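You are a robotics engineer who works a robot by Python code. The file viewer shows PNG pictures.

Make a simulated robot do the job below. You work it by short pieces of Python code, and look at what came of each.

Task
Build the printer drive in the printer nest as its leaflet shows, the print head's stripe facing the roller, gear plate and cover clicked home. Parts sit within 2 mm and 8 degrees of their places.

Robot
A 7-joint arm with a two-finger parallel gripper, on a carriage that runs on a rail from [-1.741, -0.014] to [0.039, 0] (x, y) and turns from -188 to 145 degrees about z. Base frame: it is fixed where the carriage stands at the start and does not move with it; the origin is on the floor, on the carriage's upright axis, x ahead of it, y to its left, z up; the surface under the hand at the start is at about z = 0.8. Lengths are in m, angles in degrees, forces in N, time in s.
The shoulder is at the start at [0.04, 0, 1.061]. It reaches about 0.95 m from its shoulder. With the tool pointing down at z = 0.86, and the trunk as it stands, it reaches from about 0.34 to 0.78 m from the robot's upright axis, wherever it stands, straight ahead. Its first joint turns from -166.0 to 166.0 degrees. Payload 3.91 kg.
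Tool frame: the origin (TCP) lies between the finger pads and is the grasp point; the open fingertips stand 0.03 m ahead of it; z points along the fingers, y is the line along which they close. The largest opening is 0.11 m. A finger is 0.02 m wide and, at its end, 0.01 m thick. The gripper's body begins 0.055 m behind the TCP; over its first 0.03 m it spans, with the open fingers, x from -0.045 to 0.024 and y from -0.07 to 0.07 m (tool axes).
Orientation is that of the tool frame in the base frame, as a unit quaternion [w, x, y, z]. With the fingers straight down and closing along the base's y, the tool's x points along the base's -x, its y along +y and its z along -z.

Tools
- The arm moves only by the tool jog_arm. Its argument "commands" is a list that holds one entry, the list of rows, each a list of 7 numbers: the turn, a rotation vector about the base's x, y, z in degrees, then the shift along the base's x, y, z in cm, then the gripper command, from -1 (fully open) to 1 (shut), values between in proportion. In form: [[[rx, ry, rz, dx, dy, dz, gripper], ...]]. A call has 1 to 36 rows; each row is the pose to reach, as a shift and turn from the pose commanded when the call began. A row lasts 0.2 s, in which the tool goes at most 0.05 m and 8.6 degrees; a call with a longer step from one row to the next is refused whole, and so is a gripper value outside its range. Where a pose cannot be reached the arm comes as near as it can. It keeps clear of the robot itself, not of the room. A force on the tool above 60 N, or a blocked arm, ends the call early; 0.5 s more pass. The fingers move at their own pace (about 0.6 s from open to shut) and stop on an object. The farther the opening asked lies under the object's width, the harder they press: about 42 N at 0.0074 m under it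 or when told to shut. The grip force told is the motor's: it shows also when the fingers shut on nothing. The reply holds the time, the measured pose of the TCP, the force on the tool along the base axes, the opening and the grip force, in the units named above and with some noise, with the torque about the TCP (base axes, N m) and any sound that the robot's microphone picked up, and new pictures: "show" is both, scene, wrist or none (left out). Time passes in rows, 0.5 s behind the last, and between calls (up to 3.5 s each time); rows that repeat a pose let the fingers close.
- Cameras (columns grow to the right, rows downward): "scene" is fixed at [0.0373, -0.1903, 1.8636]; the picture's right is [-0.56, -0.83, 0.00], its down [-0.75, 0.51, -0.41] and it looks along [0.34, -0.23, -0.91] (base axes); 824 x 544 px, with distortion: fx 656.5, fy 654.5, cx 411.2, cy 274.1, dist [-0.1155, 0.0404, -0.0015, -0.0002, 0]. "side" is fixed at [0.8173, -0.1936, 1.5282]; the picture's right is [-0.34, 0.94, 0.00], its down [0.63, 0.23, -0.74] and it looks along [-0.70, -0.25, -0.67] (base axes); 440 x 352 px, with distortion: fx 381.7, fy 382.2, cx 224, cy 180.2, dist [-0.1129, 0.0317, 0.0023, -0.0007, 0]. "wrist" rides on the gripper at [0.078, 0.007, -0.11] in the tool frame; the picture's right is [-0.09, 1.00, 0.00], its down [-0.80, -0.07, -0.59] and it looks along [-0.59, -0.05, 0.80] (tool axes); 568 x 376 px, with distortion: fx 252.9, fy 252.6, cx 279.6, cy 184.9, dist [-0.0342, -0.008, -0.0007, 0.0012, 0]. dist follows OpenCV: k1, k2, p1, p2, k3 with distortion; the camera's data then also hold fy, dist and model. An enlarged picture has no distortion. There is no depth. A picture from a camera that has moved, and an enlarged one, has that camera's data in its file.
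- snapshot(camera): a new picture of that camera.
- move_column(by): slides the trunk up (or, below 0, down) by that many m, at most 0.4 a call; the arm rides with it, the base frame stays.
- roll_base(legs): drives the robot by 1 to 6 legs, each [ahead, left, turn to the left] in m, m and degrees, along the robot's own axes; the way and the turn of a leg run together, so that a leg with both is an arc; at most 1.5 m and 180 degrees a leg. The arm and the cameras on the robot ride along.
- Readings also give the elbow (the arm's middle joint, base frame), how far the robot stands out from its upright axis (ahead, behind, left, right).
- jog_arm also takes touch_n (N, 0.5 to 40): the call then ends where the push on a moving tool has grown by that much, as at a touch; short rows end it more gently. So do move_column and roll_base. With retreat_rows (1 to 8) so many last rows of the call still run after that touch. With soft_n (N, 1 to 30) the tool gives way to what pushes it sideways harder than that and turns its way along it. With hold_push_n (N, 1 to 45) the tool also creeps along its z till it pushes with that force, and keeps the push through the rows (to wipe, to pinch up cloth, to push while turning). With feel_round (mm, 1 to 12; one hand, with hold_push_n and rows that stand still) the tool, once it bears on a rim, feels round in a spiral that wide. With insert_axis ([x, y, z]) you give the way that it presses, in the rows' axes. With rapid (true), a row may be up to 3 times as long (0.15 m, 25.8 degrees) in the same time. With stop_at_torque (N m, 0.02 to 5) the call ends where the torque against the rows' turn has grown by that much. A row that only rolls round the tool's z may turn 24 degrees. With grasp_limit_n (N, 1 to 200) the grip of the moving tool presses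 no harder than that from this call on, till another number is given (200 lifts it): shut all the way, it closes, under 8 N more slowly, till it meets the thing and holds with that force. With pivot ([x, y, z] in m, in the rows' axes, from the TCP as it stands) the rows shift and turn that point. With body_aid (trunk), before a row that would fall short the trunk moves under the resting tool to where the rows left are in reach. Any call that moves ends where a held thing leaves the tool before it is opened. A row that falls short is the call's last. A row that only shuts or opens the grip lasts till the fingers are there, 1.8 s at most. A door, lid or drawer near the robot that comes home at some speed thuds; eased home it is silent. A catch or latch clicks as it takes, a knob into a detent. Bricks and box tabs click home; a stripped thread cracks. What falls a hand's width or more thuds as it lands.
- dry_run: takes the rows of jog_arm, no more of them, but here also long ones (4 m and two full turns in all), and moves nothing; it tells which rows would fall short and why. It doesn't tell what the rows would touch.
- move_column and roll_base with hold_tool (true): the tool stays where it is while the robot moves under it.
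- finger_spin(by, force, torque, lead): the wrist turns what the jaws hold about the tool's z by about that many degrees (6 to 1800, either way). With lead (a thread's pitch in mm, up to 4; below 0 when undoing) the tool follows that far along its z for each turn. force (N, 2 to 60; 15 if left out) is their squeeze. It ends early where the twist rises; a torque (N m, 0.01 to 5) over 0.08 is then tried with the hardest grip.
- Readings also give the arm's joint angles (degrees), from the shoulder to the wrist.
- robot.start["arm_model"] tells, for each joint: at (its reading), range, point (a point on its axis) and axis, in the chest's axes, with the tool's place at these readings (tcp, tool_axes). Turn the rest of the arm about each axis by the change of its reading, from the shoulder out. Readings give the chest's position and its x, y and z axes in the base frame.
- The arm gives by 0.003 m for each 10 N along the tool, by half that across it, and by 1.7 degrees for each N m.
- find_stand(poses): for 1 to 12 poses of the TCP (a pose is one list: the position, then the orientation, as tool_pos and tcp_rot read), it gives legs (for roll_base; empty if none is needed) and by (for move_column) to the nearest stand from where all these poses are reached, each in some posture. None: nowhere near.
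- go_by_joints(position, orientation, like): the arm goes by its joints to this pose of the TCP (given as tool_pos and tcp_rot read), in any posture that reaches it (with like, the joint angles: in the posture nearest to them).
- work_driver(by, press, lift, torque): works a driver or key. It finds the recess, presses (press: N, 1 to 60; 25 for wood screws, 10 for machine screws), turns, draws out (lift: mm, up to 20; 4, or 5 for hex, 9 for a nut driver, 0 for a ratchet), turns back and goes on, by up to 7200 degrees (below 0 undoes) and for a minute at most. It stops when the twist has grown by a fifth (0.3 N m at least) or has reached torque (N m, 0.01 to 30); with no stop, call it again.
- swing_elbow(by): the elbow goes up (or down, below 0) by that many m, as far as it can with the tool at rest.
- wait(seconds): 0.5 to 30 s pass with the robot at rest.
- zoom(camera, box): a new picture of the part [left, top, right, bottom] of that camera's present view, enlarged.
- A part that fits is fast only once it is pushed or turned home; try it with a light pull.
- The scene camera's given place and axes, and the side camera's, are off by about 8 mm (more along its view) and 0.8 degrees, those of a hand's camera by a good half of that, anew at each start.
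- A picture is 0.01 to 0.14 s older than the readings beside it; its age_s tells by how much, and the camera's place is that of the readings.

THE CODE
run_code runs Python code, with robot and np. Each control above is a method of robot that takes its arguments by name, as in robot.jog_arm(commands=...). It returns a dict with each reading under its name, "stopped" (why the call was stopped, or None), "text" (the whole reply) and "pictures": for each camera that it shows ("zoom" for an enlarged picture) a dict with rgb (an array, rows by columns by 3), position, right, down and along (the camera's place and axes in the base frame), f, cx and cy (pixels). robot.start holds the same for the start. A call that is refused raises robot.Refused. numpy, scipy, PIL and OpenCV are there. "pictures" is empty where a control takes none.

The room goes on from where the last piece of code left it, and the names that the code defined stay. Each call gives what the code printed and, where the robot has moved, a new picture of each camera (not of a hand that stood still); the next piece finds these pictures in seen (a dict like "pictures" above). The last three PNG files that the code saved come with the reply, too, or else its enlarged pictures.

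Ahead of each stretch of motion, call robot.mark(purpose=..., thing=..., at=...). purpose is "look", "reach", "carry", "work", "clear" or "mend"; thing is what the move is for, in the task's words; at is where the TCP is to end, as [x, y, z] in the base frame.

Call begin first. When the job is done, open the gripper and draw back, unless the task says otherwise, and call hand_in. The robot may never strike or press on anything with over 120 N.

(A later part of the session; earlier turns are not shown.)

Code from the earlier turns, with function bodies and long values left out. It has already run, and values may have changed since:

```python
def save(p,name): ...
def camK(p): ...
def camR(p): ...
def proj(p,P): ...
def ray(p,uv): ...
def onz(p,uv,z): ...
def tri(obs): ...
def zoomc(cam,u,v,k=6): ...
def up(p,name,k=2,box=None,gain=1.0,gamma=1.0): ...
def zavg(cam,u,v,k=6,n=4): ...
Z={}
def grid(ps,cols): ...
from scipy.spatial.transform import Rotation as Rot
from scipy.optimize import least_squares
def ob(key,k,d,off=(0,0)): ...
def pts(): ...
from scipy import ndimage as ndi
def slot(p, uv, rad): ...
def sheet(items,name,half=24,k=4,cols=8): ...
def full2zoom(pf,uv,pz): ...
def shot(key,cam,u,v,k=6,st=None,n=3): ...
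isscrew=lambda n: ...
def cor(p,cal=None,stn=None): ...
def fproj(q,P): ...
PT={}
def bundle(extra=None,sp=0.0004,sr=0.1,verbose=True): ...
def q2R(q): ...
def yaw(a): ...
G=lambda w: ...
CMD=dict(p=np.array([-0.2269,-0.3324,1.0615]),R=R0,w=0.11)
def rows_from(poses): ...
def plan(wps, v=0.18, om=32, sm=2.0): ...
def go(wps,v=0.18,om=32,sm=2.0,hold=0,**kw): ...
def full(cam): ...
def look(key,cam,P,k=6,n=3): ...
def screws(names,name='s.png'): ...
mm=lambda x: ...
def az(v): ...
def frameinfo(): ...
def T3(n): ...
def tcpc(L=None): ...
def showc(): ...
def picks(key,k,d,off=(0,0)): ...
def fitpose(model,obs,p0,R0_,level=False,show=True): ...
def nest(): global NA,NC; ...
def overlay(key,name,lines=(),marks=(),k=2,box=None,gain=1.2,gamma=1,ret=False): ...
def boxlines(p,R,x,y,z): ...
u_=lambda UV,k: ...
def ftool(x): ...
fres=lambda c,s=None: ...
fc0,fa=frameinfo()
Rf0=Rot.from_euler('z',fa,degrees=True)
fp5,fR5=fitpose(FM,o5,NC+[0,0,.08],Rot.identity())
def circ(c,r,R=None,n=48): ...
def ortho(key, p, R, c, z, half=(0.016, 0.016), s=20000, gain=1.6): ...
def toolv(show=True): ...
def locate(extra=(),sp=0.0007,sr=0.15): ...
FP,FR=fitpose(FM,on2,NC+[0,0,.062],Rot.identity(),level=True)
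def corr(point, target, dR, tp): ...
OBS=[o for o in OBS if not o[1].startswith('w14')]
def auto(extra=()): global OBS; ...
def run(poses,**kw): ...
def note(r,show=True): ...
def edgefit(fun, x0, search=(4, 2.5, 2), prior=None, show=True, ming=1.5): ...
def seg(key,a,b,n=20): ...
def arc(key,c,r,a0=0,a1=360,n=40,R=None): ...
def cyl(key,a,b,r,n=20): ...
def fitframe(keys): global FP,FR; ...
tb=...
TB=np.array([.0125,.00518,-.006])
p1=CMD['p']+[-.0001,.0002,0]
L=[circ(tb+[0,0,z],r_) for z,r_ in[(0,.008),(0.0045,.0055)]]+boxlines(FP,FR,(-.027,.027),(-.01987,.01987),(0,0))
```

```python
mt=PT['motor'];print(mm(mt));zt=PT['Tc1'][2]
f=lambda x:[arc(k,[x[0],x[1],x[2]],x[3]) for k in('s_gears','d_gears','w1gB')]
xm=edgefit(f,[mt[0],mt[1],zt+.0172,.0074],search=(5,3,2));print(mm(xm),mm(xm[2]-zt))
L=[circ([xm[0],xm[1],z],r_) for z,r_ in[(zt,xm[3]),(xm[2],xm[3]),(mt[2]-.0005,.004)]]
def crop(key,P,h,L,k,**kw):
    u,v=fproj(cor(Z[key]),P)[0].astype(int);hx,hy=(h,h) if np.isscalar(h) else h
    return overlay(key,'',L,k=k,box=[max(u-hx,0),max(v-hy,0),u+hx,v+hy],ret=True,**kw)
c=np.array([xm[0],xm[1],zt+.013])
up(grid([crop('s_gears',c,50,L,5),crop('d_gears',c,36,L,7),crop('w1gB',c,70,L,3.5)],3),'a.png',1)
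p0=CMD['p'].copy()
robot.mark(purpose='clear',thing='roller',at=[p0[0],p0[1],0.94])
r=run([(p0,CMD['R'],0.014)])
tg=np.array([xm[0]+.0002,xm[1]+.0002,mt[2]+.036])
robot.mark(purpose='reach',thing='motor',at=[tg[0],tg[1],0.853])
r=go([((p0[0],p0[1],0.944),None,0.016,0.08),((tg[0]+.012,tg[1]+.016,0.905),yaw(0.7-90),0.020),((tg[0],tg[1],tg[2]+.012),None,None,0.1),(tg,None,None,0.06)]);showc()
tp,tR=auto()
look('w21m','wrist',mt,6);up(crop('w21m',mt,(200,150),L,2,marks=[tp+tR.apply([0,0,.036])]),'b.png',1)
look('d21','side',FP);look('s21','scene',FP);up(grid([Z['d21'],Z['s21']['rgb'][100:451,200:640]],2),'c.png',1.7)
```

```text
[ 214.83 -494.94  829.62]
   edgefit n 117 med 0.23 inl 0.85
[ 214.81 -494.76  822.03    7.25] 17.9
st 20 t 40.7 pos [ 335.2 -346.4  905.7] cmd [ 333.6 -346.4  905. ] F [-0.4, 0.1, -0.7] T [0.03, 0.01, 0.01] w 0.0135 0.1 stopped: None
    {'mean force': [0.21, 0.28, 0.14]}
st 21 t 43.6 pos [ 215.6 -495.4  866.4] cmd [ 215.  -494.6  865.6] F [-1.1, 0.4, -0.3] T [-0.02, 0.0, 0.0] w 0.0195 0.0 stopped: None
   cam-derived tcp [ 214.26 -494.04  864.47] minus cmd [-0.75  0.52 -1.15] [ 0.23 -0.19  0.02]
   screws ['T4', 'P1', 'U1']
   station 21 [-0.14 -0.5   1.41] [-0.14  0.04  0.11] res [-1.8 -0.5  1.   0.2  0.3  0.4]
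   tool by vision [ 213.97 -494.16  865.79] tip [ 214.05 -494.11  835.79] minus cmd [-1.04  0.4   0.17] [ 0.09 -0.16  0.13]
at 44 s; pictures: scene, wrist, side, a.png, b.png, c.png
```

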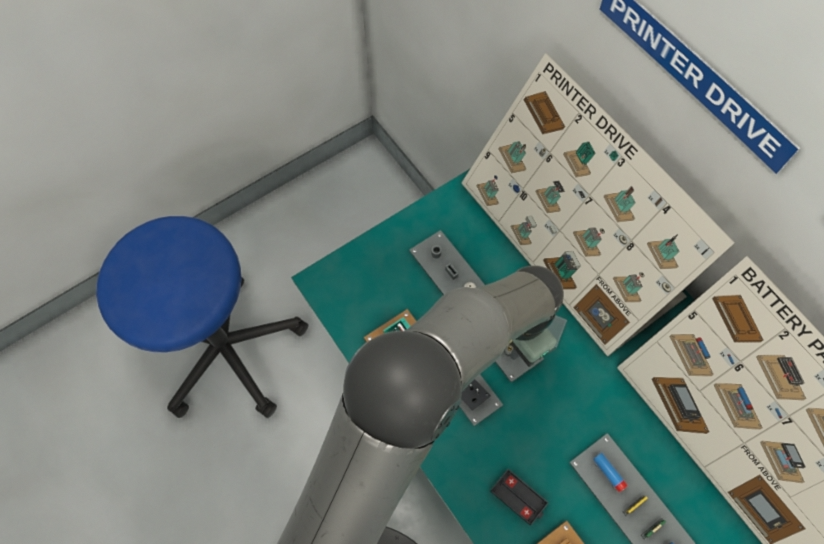

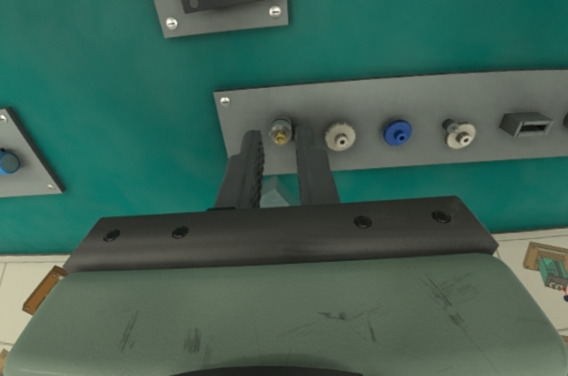

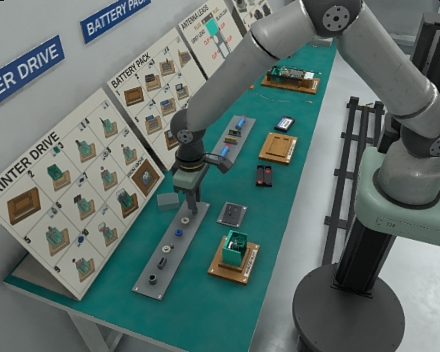

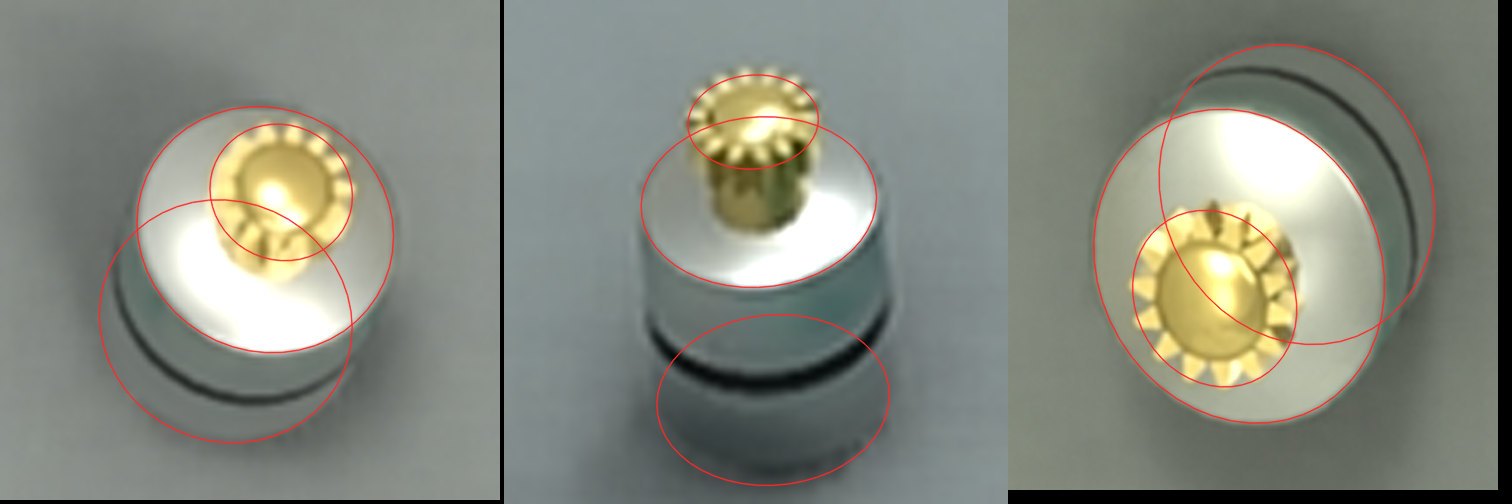

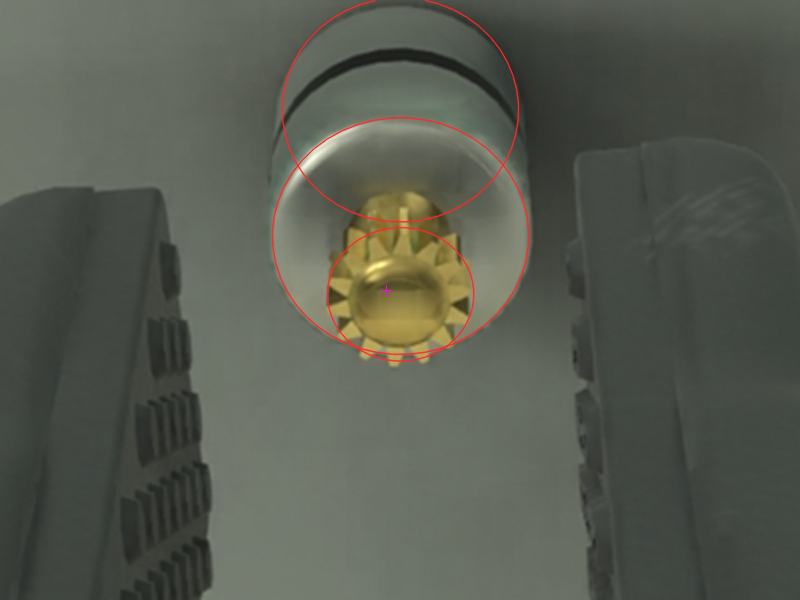

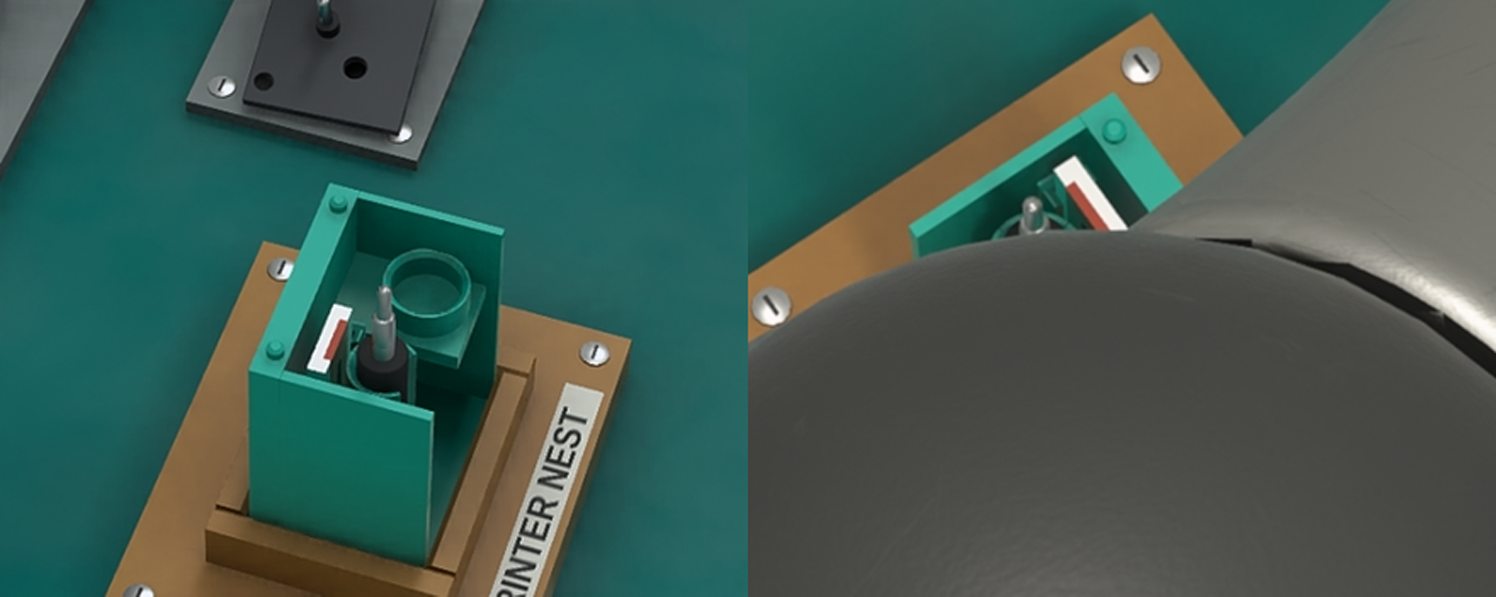

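```python
for key,p,R in[('w2fr',fc0,Rf0),('w5fr',fp5,fR5)]:
    x=edgefit(lambda x:[arc(key,p+R.apply([x[0],x[1],x[3]]),x[2],200,380,R=R)]+[arc('d_frame',fc0+Rf0.apply([x[0],x[1],x[3]]),x[2],0,360,R=Rf0)],[-.01575,.0060,.0093,-.0115]);print(key,'ring',mm(x))
MR=np.array([x[0],x[1],x[3]])
tip=tp+tR.apply([0,0,.03])
p1=CMD['p']+np.array([xm[0]-.0001,xm[1],0.8233])-tip
r=go([(p1,None,0.015,0.04)]);tp,tR=auto()
r=run([(CMD['p'],CMD['R'],0.0)],grasp_limit_n=15)
look('w23m','wrist',mt,6);up(crop('w23m',mt,(200,150),L,2),'b.png',1)
```

```text
edgefit n 79 med 0.15 inl 0.84
w2fr ring [-15.94   5.9    9.5  -11.15]
   edgefit n 79 med 0.22 inl 0.85
w5fr ring [-15.99   5.86   9.51 -11.1 ]
st 22 t 44.7 pos [ 216.  -496.3  853.4] cmd [ 215.7 -495.2  853.1] F [0.0, 0.2, 0.5] T [0.03, 0.03, 0.0] w 0.0161 0.0 stopped: None
   screws ['T4', 'P1', 'U1']
   station 22 [-0.73 -0.24 -0.96] [-0.02  0.05  0.  ] res [-1.2 -0.8  0.7  0.4  0.3  0.4]
   tool by vision [ 215.65 -496.11  853.74] tip [ 215.72 -495.99  823.74] minus cmd [-0.02 -0.91  0.61] [ 0.24 -0.13  0.14]
st 23 t 45.6 pos [ 215.9 -496.3  853.2] cmd [ 215.7 -495.2  853.1] F [-0.2, -0.2, 0.1] T [0.0, 0.04, 0.04] w 0.0046 39.6 stopped: None
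    {'mean force': [0.05, 0.1, 0.02]}
at 46 s; pictures: scene, wrist, side, b.png
```

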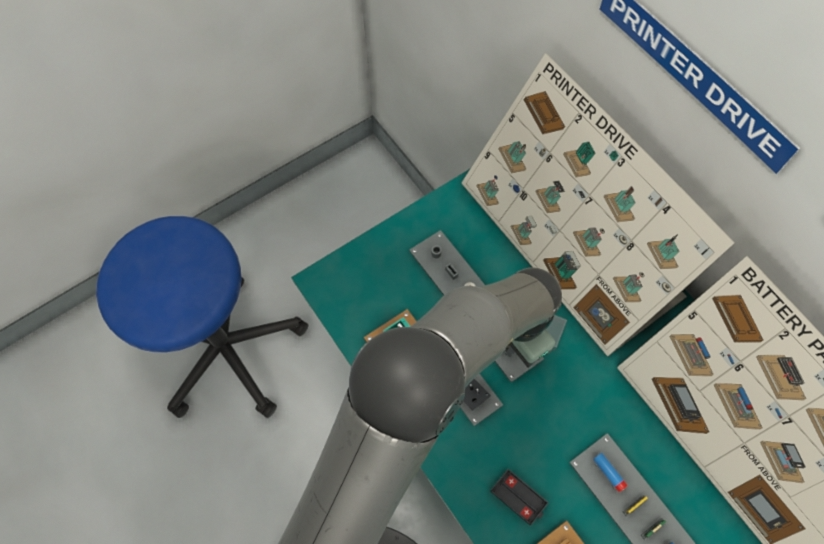

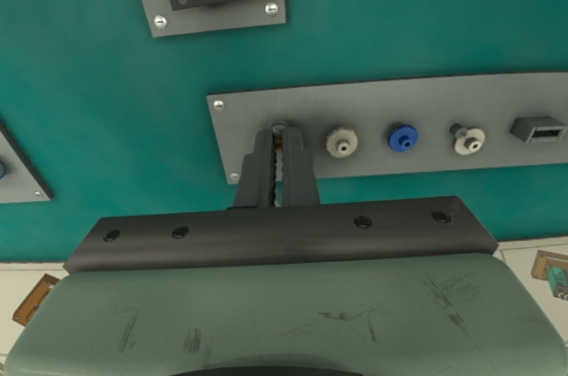

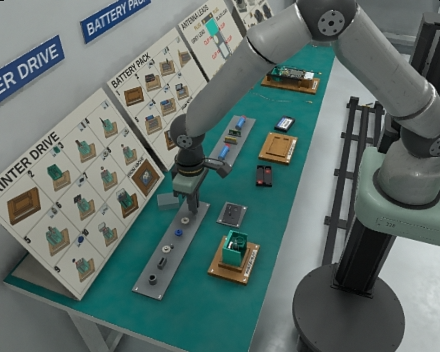

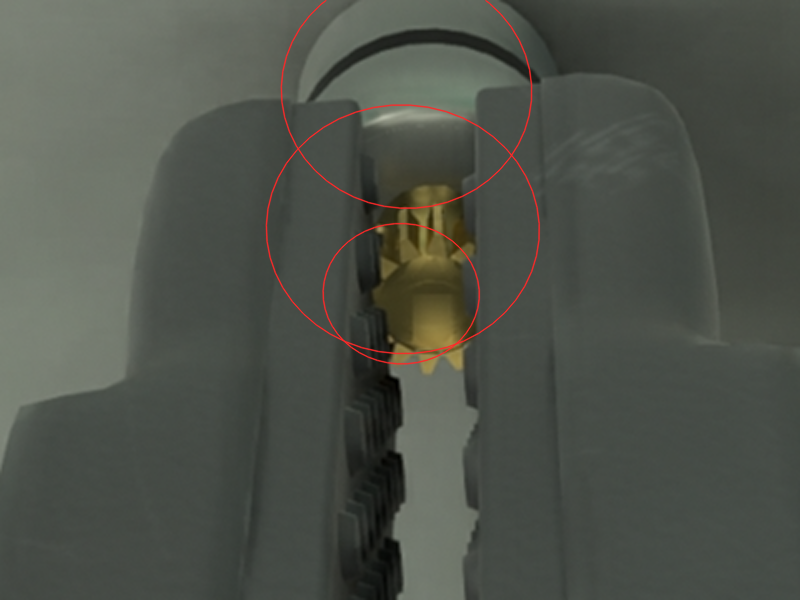

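```python
x=edgefit(lambda x:[seg('d21',*[np.array([x[0],x[1],FP[2]])+Rot.from_euler('z',x[2]).apply([a*.027,b*.01987,0]) for a,b in e]) for e in[((1,-1),(1,1)),((-1,-1),(-1,1)),((-1,-1),(1,-1))]],[FP[0],FP[1]+.0005,.011]);print(mm(x[:2]),np.degrees(x[2]))
FP[:2]=x[:2];FR=Rot.from_euler('z',x[2])
mr=FP+FR.apply(MR)
robot.mark(purpose='carry',thing='motor',at=[mr[0],mr[1],0.906])
p0=CMD['p'].copy();t2=mr+[.0003,-.0006,0]
r=go([(p0+[0,0,.03],None,None,0.08),((t2[0]-.04,t2[1]-.065,0.938),None,None),((t2[0],t2[1],0.944),yaw(0.7-90),None),((t2[0],t2[1],0.927),None,None,0.04)],v=0.15);showc()
tp,tR=auto()
look('w24m','wrist',mr+[0.008,0,.01],4);look('d24','side',mr+[0,0,.015])
fitframe(['w24m','d24']);mr=FP+FR.apply(MR)
mb=tp+tR.apply([.001,0,.0496]);L=[circ(mb+[0,0,z],r_) for z,r_ in[(0,.0076),(.0179,.0076)]]+[circ(mr,.0095)]+boxlines(FP,FR,(-.027,.027),(-.01987,.01987),(0,0))
print(mm(mb),mm(mr))
up(grid([crop('w24m',mb,(110,130),L,3,gain=1.5),crop('d24',mb,(70,78),L,5)],2),'a.png',1)
```

```text
edgefit n 60 med 0.07 inl 1.0
[ 320.76 -352.03] 0.6037436697471176
st 24 t 48.6 pos [ 306.4 -347.5  928. ] cmd [ 305.  -346.9  927. ] F [0.0, 0.1, -0.3] T [-0.03, 0.0, 0.02] w 0.0049 18.2 stopped: None
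   cam-derived tcp [ 304.96 -347.06  929.04] minus cmd [-0.06 -0.12  2.04] [ 0.32 -0.16  0.07]
   screws ['N1', 'N2', 'N3', 'N4', 'T2', 'T4', 'P1', 'P4', 'U2']
   station 24 [ 0.46 -1.97  0.09] [0.09 0.14 0.07] res [ 0.   0.1  0.  -0.8  0.4  1.4  0.2  0.1 -0.7 -0.8 -1.3  0.6  1.5  1.2 -0.9 -0.6  0.6 -1. ]
   tool by vision [ 305.02 -348.21  928.78] tip [ 305.03 -348.    898.78] minus cmd [ 0.   -1.27  1.78] [ 0.41 -0.02  0.14]
   edgefit n 184 med 0.36 inl 0.8
frame [ 320.45 -351.96  874.5 ] 0.862272887361707
[ 305.02 -346.86  879.19] [ 304.38 -346.35  863.4 ]
at 49 s; pictures: scene, wrist, side, a.png
```

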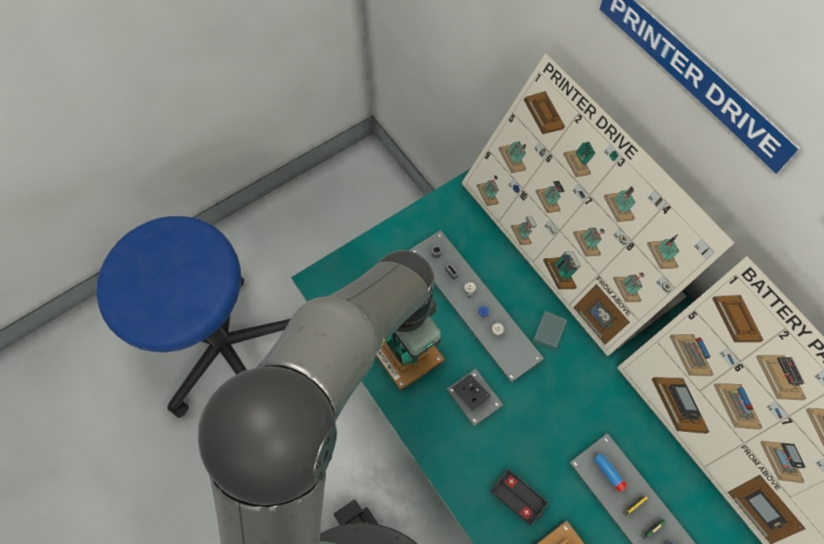

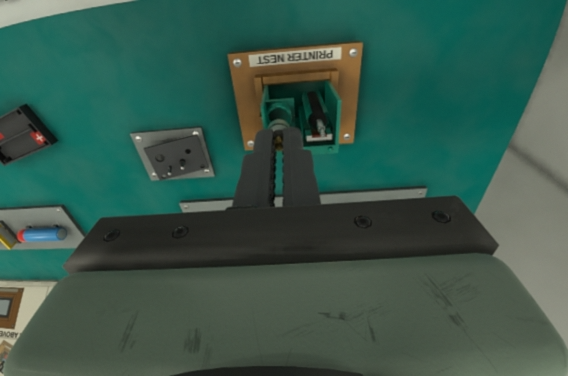

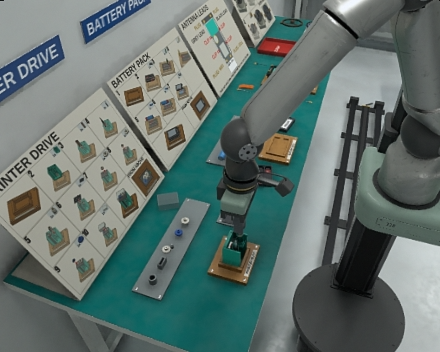

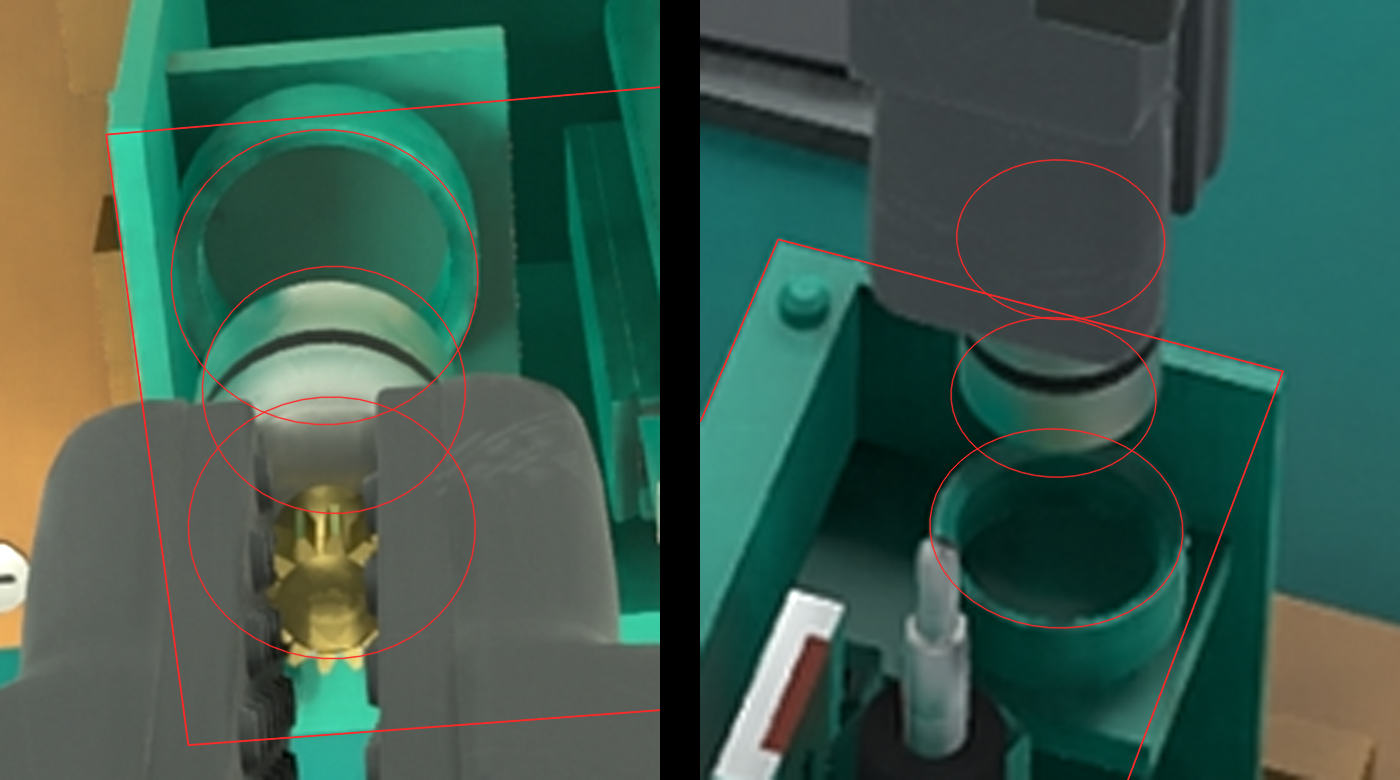

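```python
def band(wk,dk,g):
    f=lambda x:[arc(k,[x[0],x[1],x[2]+dz],.0077,a0,a1) for k,a0,a1 in((wk,35,150),(dk,-45,80)) for dz in(-x[3],x[3])]
    return edgefit(f,[*g,.0006],search=(2,1.5,1.5),prior=np.array([1,1,1,.0001]))
# start from the band's middle points
a=onz(cor(Z['w24m']),fproj(cor(Z['w24m']),mb)[0].astype(int)-[110,130]+u_((328,336),3),0.887)
qd=cor(Z['d24']);uvd=fproj(qd,mb)[0].astype(int)-[70,78]+u_((1062-700,385),5)
for z in(.886,.887,.888):
    a=onz(cor(Z['w24m']),fproj(cor(Z['w24m']),mb)[0].astype(int)-[110,130]+u_((328,336),3),z)-[0,.0077,0];b=onz(qd,uvd,z)-.0077*np.array([.95,.31,0]);print(mm(a),mm(b))
xb=band('w24m','d24',[.3050,-.3464,.8870]);print(mm(xb))
xr=edgefit(lambda x:[arc('d24',[x[0],x[1],mr[2]],.0095,-80,100),arc('w24m',[x[0],x[1],mr[2]],.0095,-10,170)],mr[:2]);print(mm(xr))
L=[circ(xb[:3]+[0,0,z],.0077) for z in(-xb[3],xb[3])]+[circ([*xr,mr[2]],.0095)]
up(grid([crop('w24m',mb,(70,100),L,3.5,gain=1.5),crop('d24',mb,(50,58),L,6)],2),'a.png',1)
```

```text
[ 305.23 -348.28  886.  ] [ 301.89 -347.4   886.  ]
[ 305.26 -347.87  887.  ] [ 302.69 -347.18  887.  ]
[ 305.3  -347.46  888.  ] [ 303.49 -346.95  888.  ]
   edgefit n 100 med 0.51 inl 0.68
[ 305.41 -346.02  888.03    1.42]
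   edgefit n 64 med 0.82 inl 0.47
[ 304.39 -346.48]
at 49 s; pictures: a.png
```

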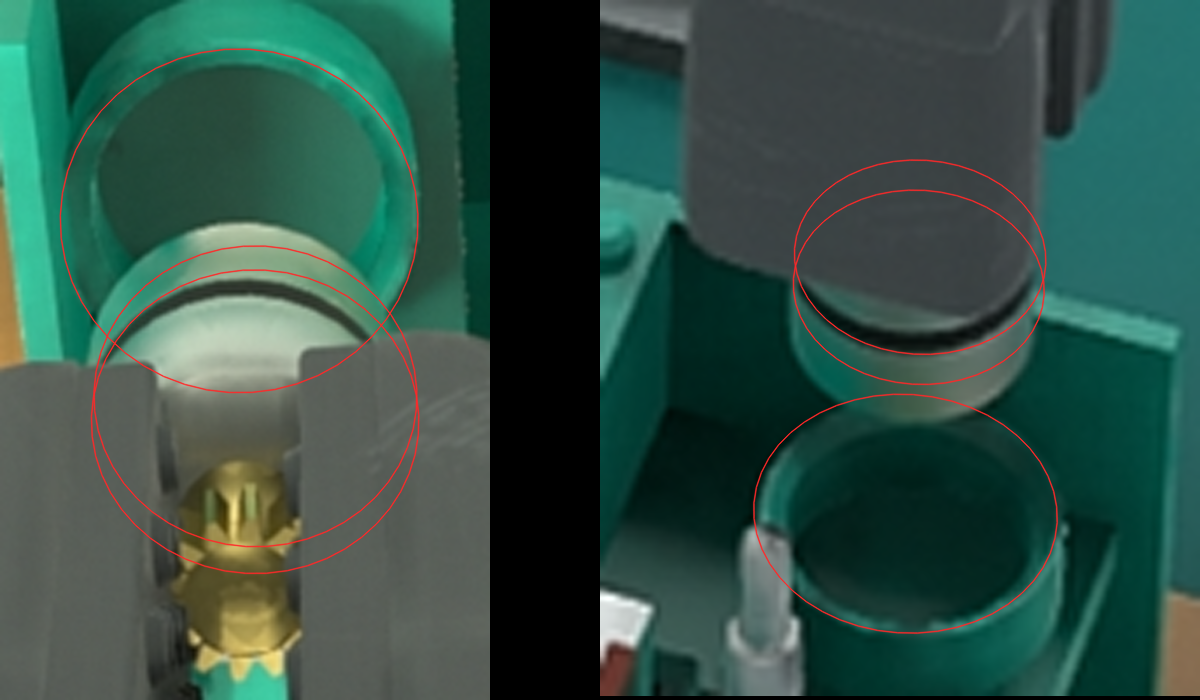

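```python
xb=band('w24m','d24',[.3049,-.3465,.8900]);print(mm(xb))
xr=edgefit(lambda x:[arc('d24',[x[0],x[1],x[2]],x[3],120,280),arc('w24m',[x[0],x[1],x[2]],x[3],0,170)],[.3046,-.3462,mr[2]-.0013,.0081]);print(mm(xr))
L=[circ(xb[:3]+[0,0,z],.0077) for z in(-xb[3],xb[3])]+[circ(xr[:3],xr[3])]
up(grid([crop('w24m',mb,(70,100),L,3.5,gain=1.5),crop('d24',mb,(50,58),L,6)],2),'a.png',1)
```

```text
edgefit n 154 med 0.09 inl 0.99
[ 304.84 -346.77  889.63    0.89]
   edgefit n 80 med 0.11 inl 0.89
[ 304.45 -346.03  862.22    7.84]
at 49 s; pictures: a.png
```

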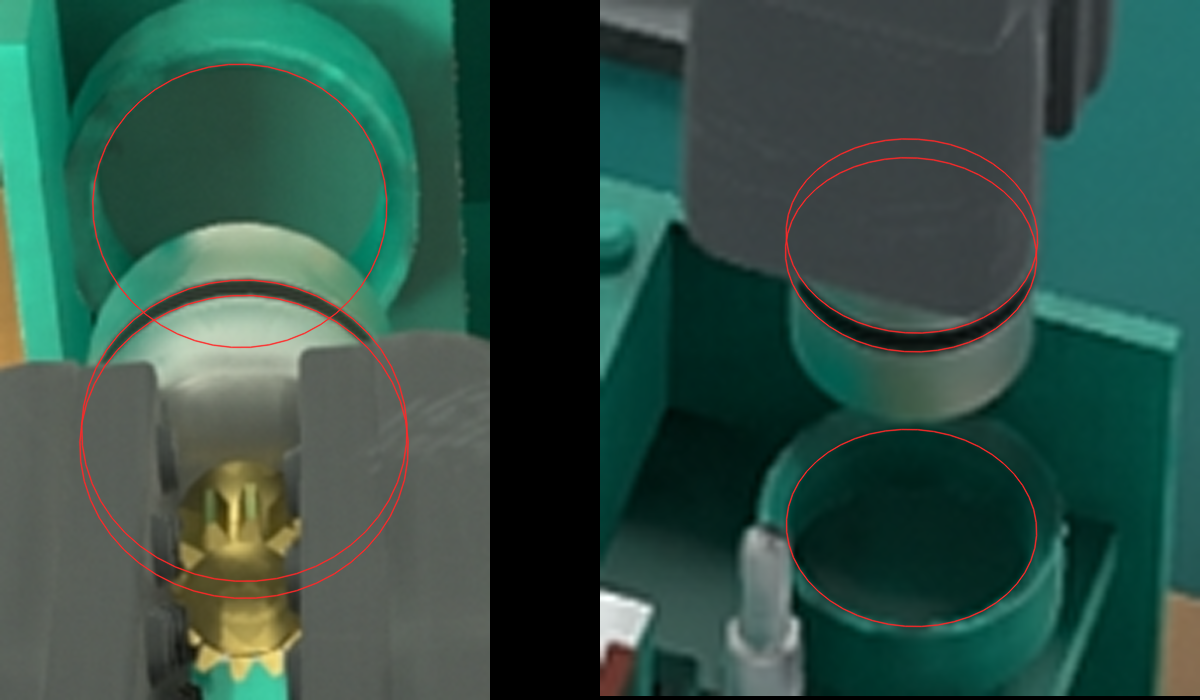

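```python
MB=tR.inv().apply(xb[:3]-tp)   # band centre in the tool frame
p1=CMD['p']+[-.0002,.0004,0]
r=go([(p1+[0,0,-.0140],None,None,0.02)],touch_n=4);tp,tR=auto()
g=tp+tR.apply(MB);print('pred',mm(g))
look('w25m','wrist',mr+[0.008,0,.01],4);look('d25','side',mr+[0,0,.015])
xb=band('w25m','d25',g);print(mm(xb))
L=[circ(xb[:3]+[0,0,z],.0077) for z in(-xb[3],xb[3])]+[circ(xr[:3],xr[3])]
up(grid([crop('w25m',g,(90,110),L,3,gain=1.5),crop('d25',g,(50,58),L,6)],2),'a.png',1)
```

```text
st 25 t 50.3 pos [ 307.2 -347.1  914. ] cmd [ 304.8 -346.5  913. ] F [-0.4, -0.1, 0.2] T [-0.02, -0.01, -0.03] w 0.0049 17.9 stopped: None
   screws ['N1', 'N2', 'N3', 'N4', 'P1', 'P4', 'U2']
   station 25 [-0.22 -0.65 -0.66] [ 0.13  0.04 -0.01] res [-0.9 -0.1 -0.2  0.1  0.4  1.   0.5 -0.9  1.7  0.  -1.6  0.6  0.2 -0.6]
   tool by vision [ 305.56 -347.3   914.2 ] tip [ 305.6  -347.11  884.2 ] minus cmd [ 0.74 -0.76  1.2 ] [ 0.35 -0.07  0.15]
pred [ 305.41 -345.9   875.05]
   edgefit n 159 med 0.11 inl 0.98
[ 305.4  -346.16  874.37    0.88]
at 50 s; pictures: scene, wrist, side, a.png
```

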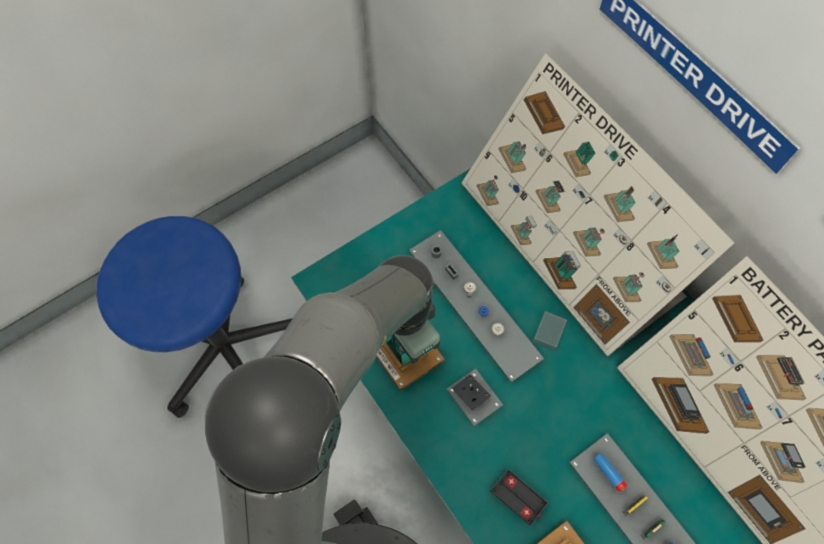

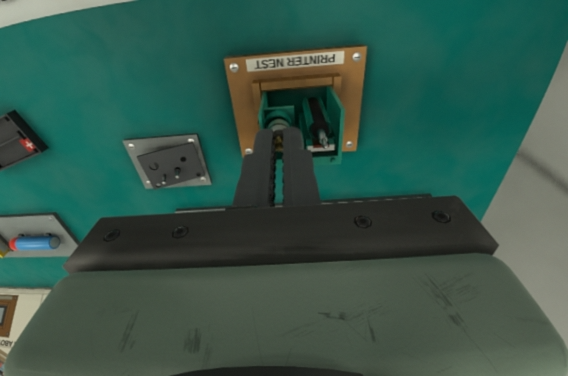

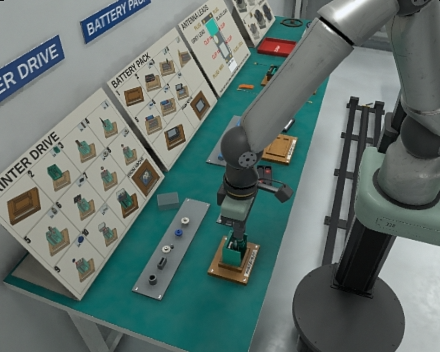

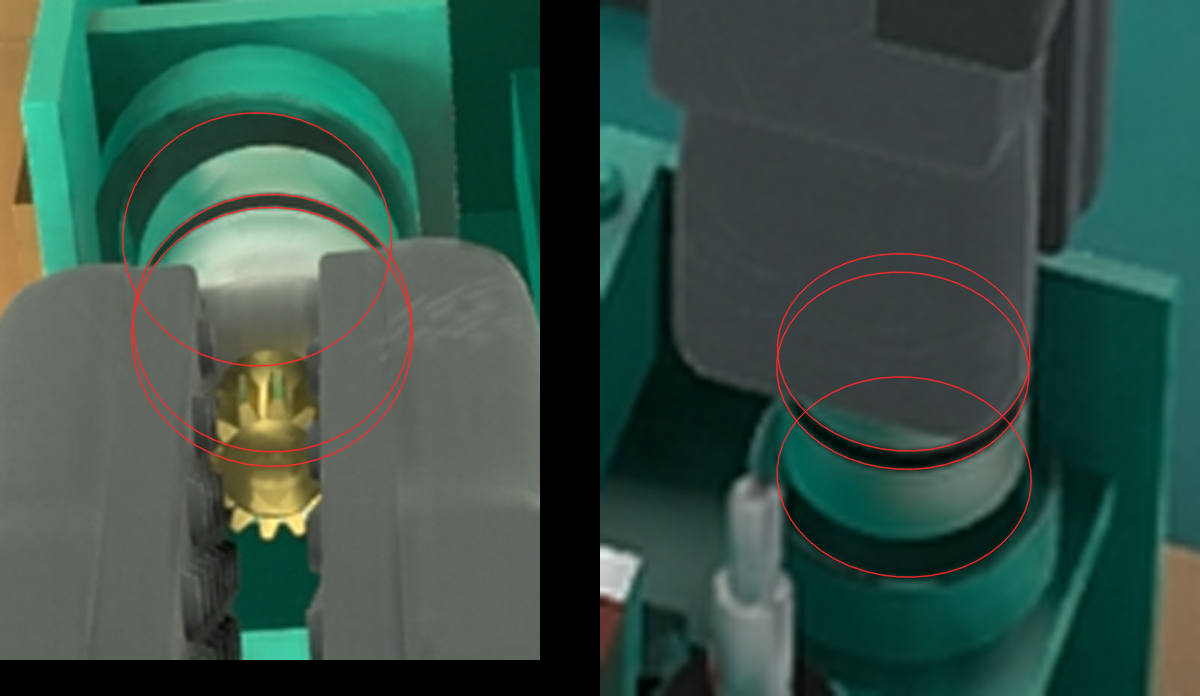

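```python
p1=CMD['p']+[-.0008,.0001,0]
r=go([(p1+[0,0,-.0005],None,None,0.003),(p1+[0,0,-.0086],None,None,0.008)],touch_n=5);tp,tR=auto()
g=tp+tR.apply(MB);print('pred',mm(g))
look('w26m','wrist',mr+[0.008,0,.01],4);look('d26','side',mr+[0,0,.015])
xb=band('w26m','d26',g-[0,0,.0004]);print(mm(xb))
L=[circ(xb[:3]+[0,0,z],.0077) for z in(-xb[3],xb[3])]+[circ(xr[:3],xr[3])]
up(grid([crop('w26m',g,(90,110),L,3,gain=1.5),crop('d26',g,(50,58),L,6)],2),'a.png',1)
```

```text
st 26 t 52.3 pos [ 305.7 -346.7  905.8] cmd [ 304.  -346.4  904.4] F [0.0, 0.4, 0.2] T [0.01, -0.03, 0.01] w 0.0049 18.2 stopped: None
   screws ['N1', 'N2', 'N4', 'P1', 'P4', 'U2']
   station 26 [ 0.06 -0.06  0.03] [ 0.14  0.01 -0.04] res [ 0.  -0.2 -0.4  0.4  0.3 -0.6  2.1  0.5 -1.7  0.3  0.1 -0.5]
   tool by vision [ 303.53 -346.86  905.93] tip [ 303.57 -346.69  875.93] minus cmd [-0.49 -0.41  1.53] [ 0.32 -0.08  0.13]
pred [ 303.39 -345.48  866.78]
   edgefit n 156 med 0.11 inl 0.99
[ 303.41 -345.61  866.4     0.87]
at 52 s; pictures: scene, wrist, side, a.png
```

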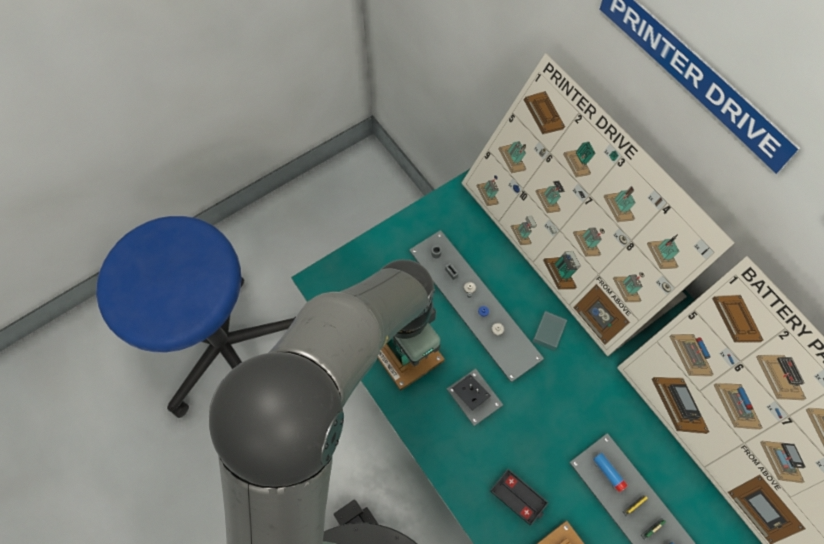

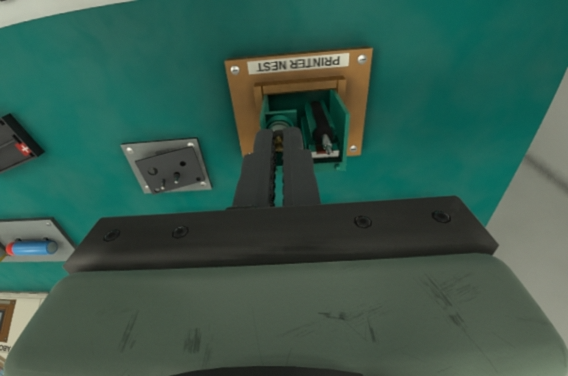

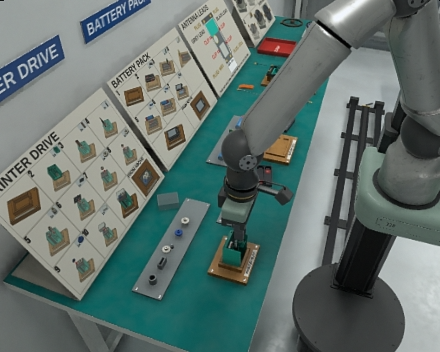

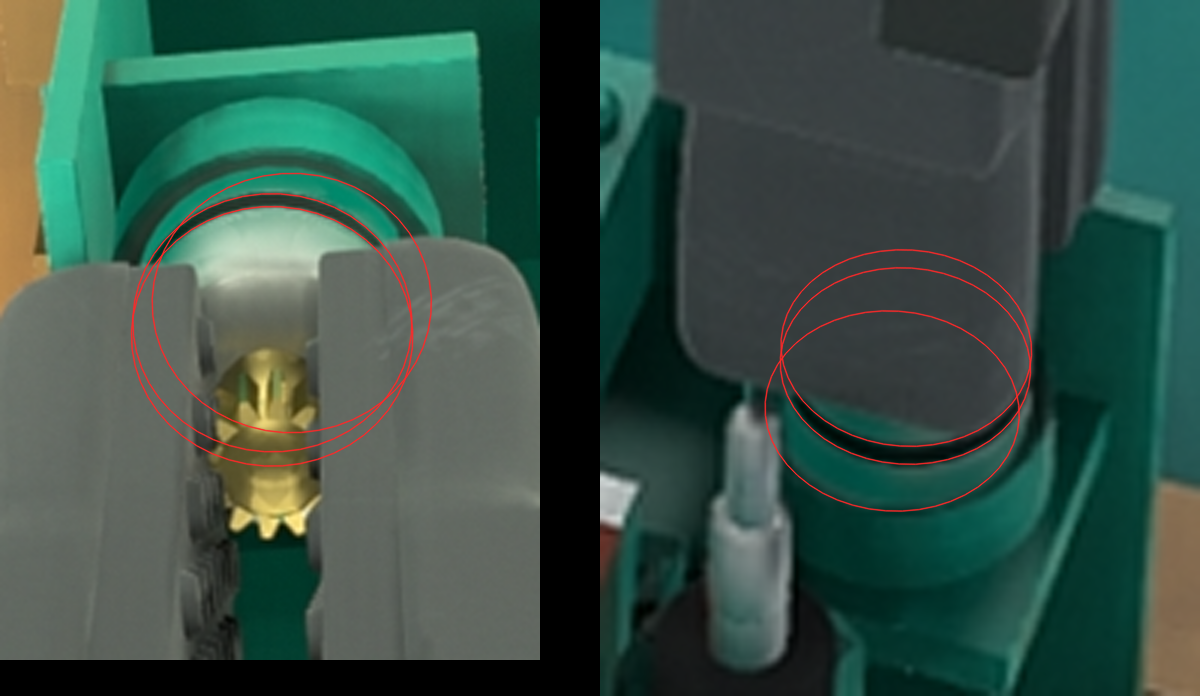

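```python
look('w26p','wrist',PT['pin2']-[.004,0,.008],5)
PM={k:np.array(v)/1000 for k,v in dict(pl1=(27,-19.87,0),pl2=(27,19.87,0),pl3=(-27,-19.87,0),pl4=(-27,19.87,0),ph1=(21,-15.87,0),ph3=(-21,-15.87,0),phR=(12.5,5.15,0),phM=(-15.95,5.87,0)).items()}
pp,pR=fitpose(PM,[o for o in OBS if o[0] in PM],PT['phR'],Rot.from_euler('y',17,degrees=True))
def platecurves(keys,p,R,d):
    c=lambda a,b:p+R.apply([a*d[0],b*d[1],0]);o=[]
    for k in keys:
        v=R.inv().apply(cor(Z[k])['position']-p)
        if v[0]<d[0]: o.append(seg(k,c(1,-1),c(1,1)))
        if v[0]>-d[0]: o.append(seg(k,c(-1,-1),c(-1,1)))
        if v[1]<d[1]: o.append(seg(k,c(-1,1),c(1,1)))
        if v[1]>-d[1]: o.append(seg(k,c(-1,-1),c(1,-1)))
        o+=[arc(k,p+R.apply(PM['phR']),d[2],R=R,n=20),arc(k,p+R.apply(PM['phM']),d[3],R=R,n=30),arc(k,p+R.apply(PM['ph1']),d[4],R=R,n=16),arc(k,p+R.apply(PM['ph3']),d[4],R=R,n=16)]
    return o
keys=['s_plate','d_plate','w1plate','w26p']
x=edgefit(lambda x:platecurves(keys,x[:3],Rot.from_rotvec(x[3:6])*pR,x[6:]),np.r_[pp,0,0,0,.027,.01987,.003,.0045,.0024])
pp,pR,PD=x[:3],Rot.from_rotvec(x[3:6])*pR,x[6:];print(mm(pp),pR.as_euler('xyz',degrees=True),mm(PD))
PIN={}
for n in('pin1','pin2'):
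    g=pR.inv().apply(PT[n]-pp)
    y=edgefit(lambda y:sum([cyl(k,pp+pR.apply([y[0],y[1],.008]),pp+pR.apply([y[0],y[1],.0135]),y[2],10) for k in keys],[]),[g[0],g[1],.0015])
    PIN[n]=np.array([y[0],y[1],g[2]]);print(n,mm(g),mm(y))
def platelines(p,R):
    return boxlines(p,R,(-PD[0],PD[0]),(-PD[1],PD[1]),(0,-.002))+[circ(p+R.apply(PM[n]),r_,R) for n,r_ in(('phR',PD[2]),('phM',PD[3]),('ph1',PD[4]),('ph3',PD[4]))]+[circ(p+R.apply(PIN[n]),.0015,R) for n in PIN]+[circ(p+R.apply(PIN['pin2']*[1,1,0]+[0,0,.0045]),.003,R)]
L=platelines(pp,pR)
up(grid([crop('s_plate',pp,125,L,3,gamma=.7),crop('d_plate',pp,75,L,5,gamma=.7),crop('w26p',pp,(180,150),L,2,gamma=.7)],3),'a.png',1)
```

```text
pose [ 194.16 -400.76  815.05] [ 1.43 17.4   3.75] res [-0.4 -0.6 -0.9 -0.   0.2  0.  -0.3  0.9 -0.2  0.1 -0.   0.6  0.5  0.1  0.5 -0.4 -0.5 -0.  -0.5  1.5  0.3 -1.2  0.2 -0.6  0.7  0.3  0.5 -0.1 -0.1 -0.3 -0.5
  0.1 -0.4  0.6  0.4  0.5  0.7 -1.3  0.1  0.1 -0.3 -1.  -1.3  0.7]
   edgefit n 456 med 0.26 inl 0.82
[ 194.24 -400.72  814.97] [ 1.1963 17.2338  3.6327] [26.93 19.9   2.92  4.39  2.37]
   edgefit n 64 med 0.54 inl 0.61
pin1 [-10.56  -6.39  14.37] [-10.38  -6.39   1.4 ]
   edgefit n 78 med 0.54 inl 0.6
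pin2 [ 3.2  -4.02 14.23] [ 2.96 -4.26  1.27]
at 52 s; pictures: none, as the robot has not moved
```

View /workdir/runs/start0/a.png

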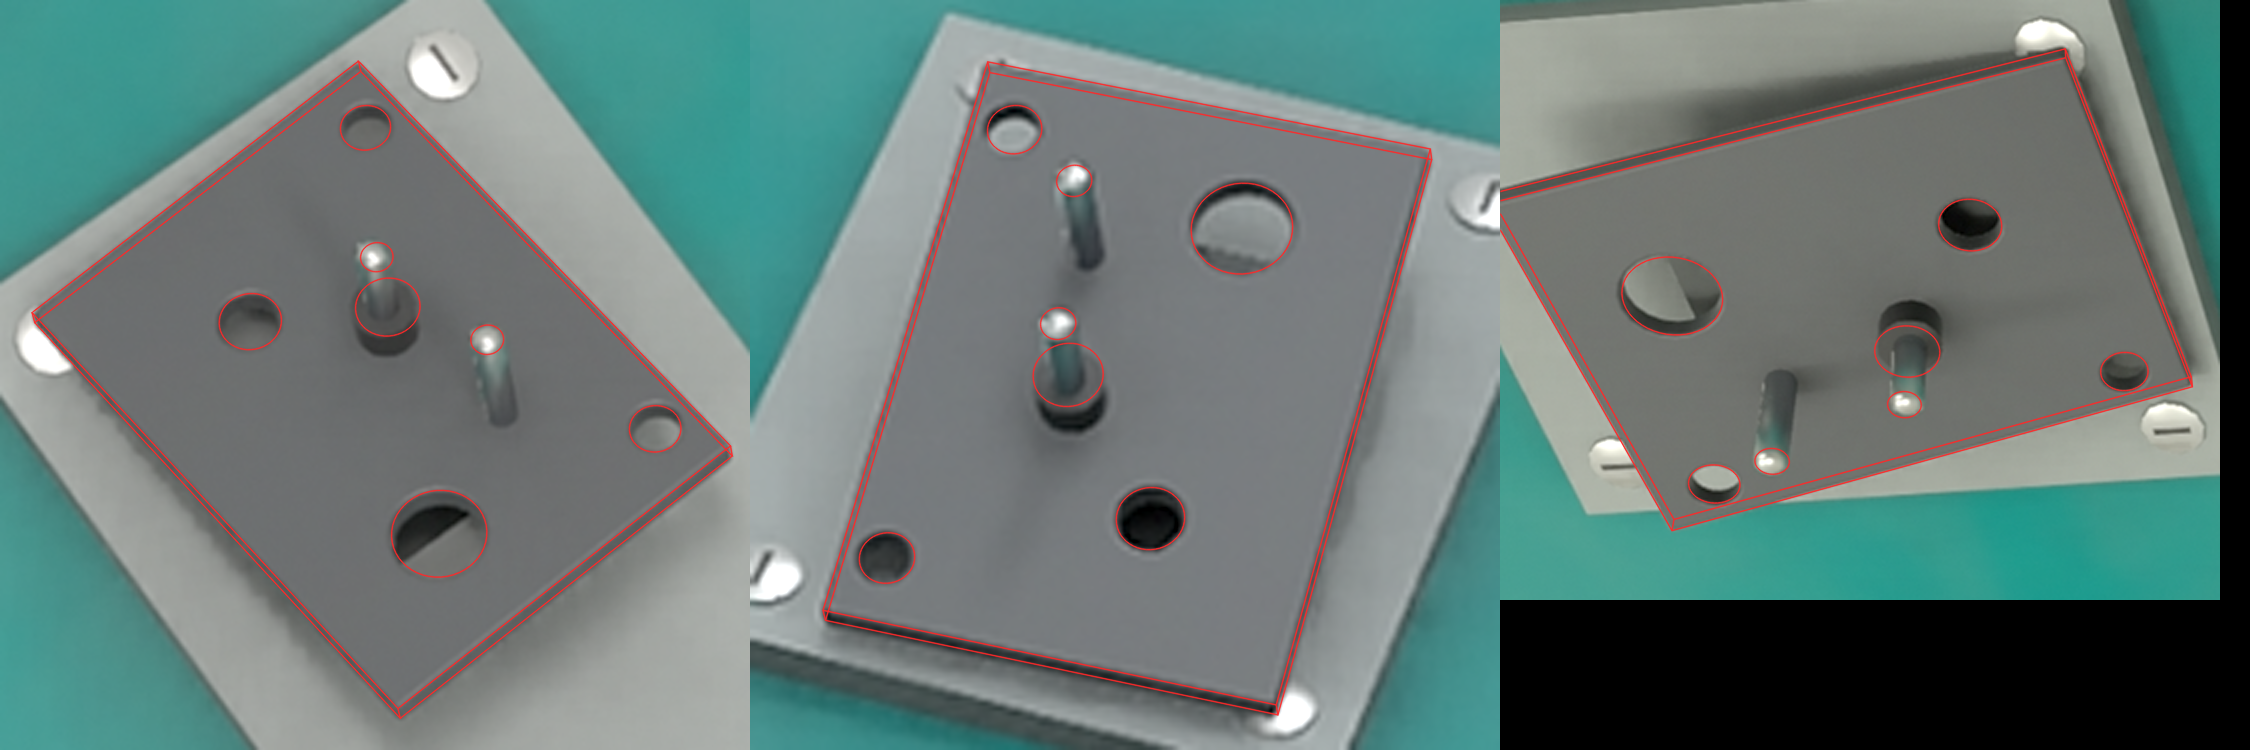

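```python
PIN=dict(pin1=np.array([-.0105,-.0063,.0143]),pin2=np.array([.0032,-.0040,.0143]))
GA=az(PIN['pin2']-PIN['pin1']);GP=(PIN['pin1']+PIN['pin2'])/2*[1,1,0]
Rg=pR*yaw(GA);tcp_at=lambda h:pp+pR.apply(GP+[0,0,h+.03])
p0=CMD['p'].copy()
robot.mark(purpose='clear',thing='motor',at=[p0[0],p0[1],0.935])
r=run([(p0,CMD['R'],0.013)])
wps=[((p0[0],p0[1],0.940),None,0.014,0.08),(tcp_at(.05),Rg,0.016),(tcp_at(.022),None,None,0.05)]
print(robot.dry_run(commands=[rows_from(plan(wps,om=38))])['text'])
robot.mark(purpose='reach',thing='gear plate',at=list(tcp_at(.0068)))
r=go(wps,om=38);tp,tR=auto()
look('w28p','wrist',pp,4);look('d28','side',FP);look('s28','scene',FP)
overlay('w28p','a.png',platelines(pp,pR),marks=[tp+tR.apply([0,0,.0377])],k=2,gamma=.7)
up(grid([Z['d28'],Z['s28']['rgb'][100:451,200:640]],2),'c.png',1.7)
print(mm(pR.inv().apply(tp+tR.apply([0,0,.03])-pp)-GP))
```

```text
st 27 t 53.3 pos [ 305.7 -346.7  905.8] cmd [ 304.  -346.4  904.4] F [0.5, 0.0, -0.5] T [-0.01, 0.0, -0.01] w 0.0127 0.0 stopped: None
    {'mean force': [0.08, -0.02, -0.03]}
every row is in reach
st 28 t 57.8 pos [ 209.6 -406.6  864.9] cmd [ 206.5 -406.2  865.6] F [0.1, -0.3, -0.3] T [-0.01, 0.02, 0.0] w 0.0157 0.0 stopped: None
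   screws ['T3', 'T4', 'P4']
   station 28 [ 0.66  0.52 -0.01] [ 0.24 -0.09 -0.02] res [ 0.2  0.3 -0.4 -0.4  0.2  0.2]
   tool by vision [ 206.95 -407.15  865.66] tip [ 198.09 -406.95  837.  ] minus cmd [ 0.45 -0.96  0.06] [ 0.26 -0.09 -0.07]
[ 0.41 -0.85 22.19]
at 58 s; pictures: scene, wrist, side, a.png, c.png
```

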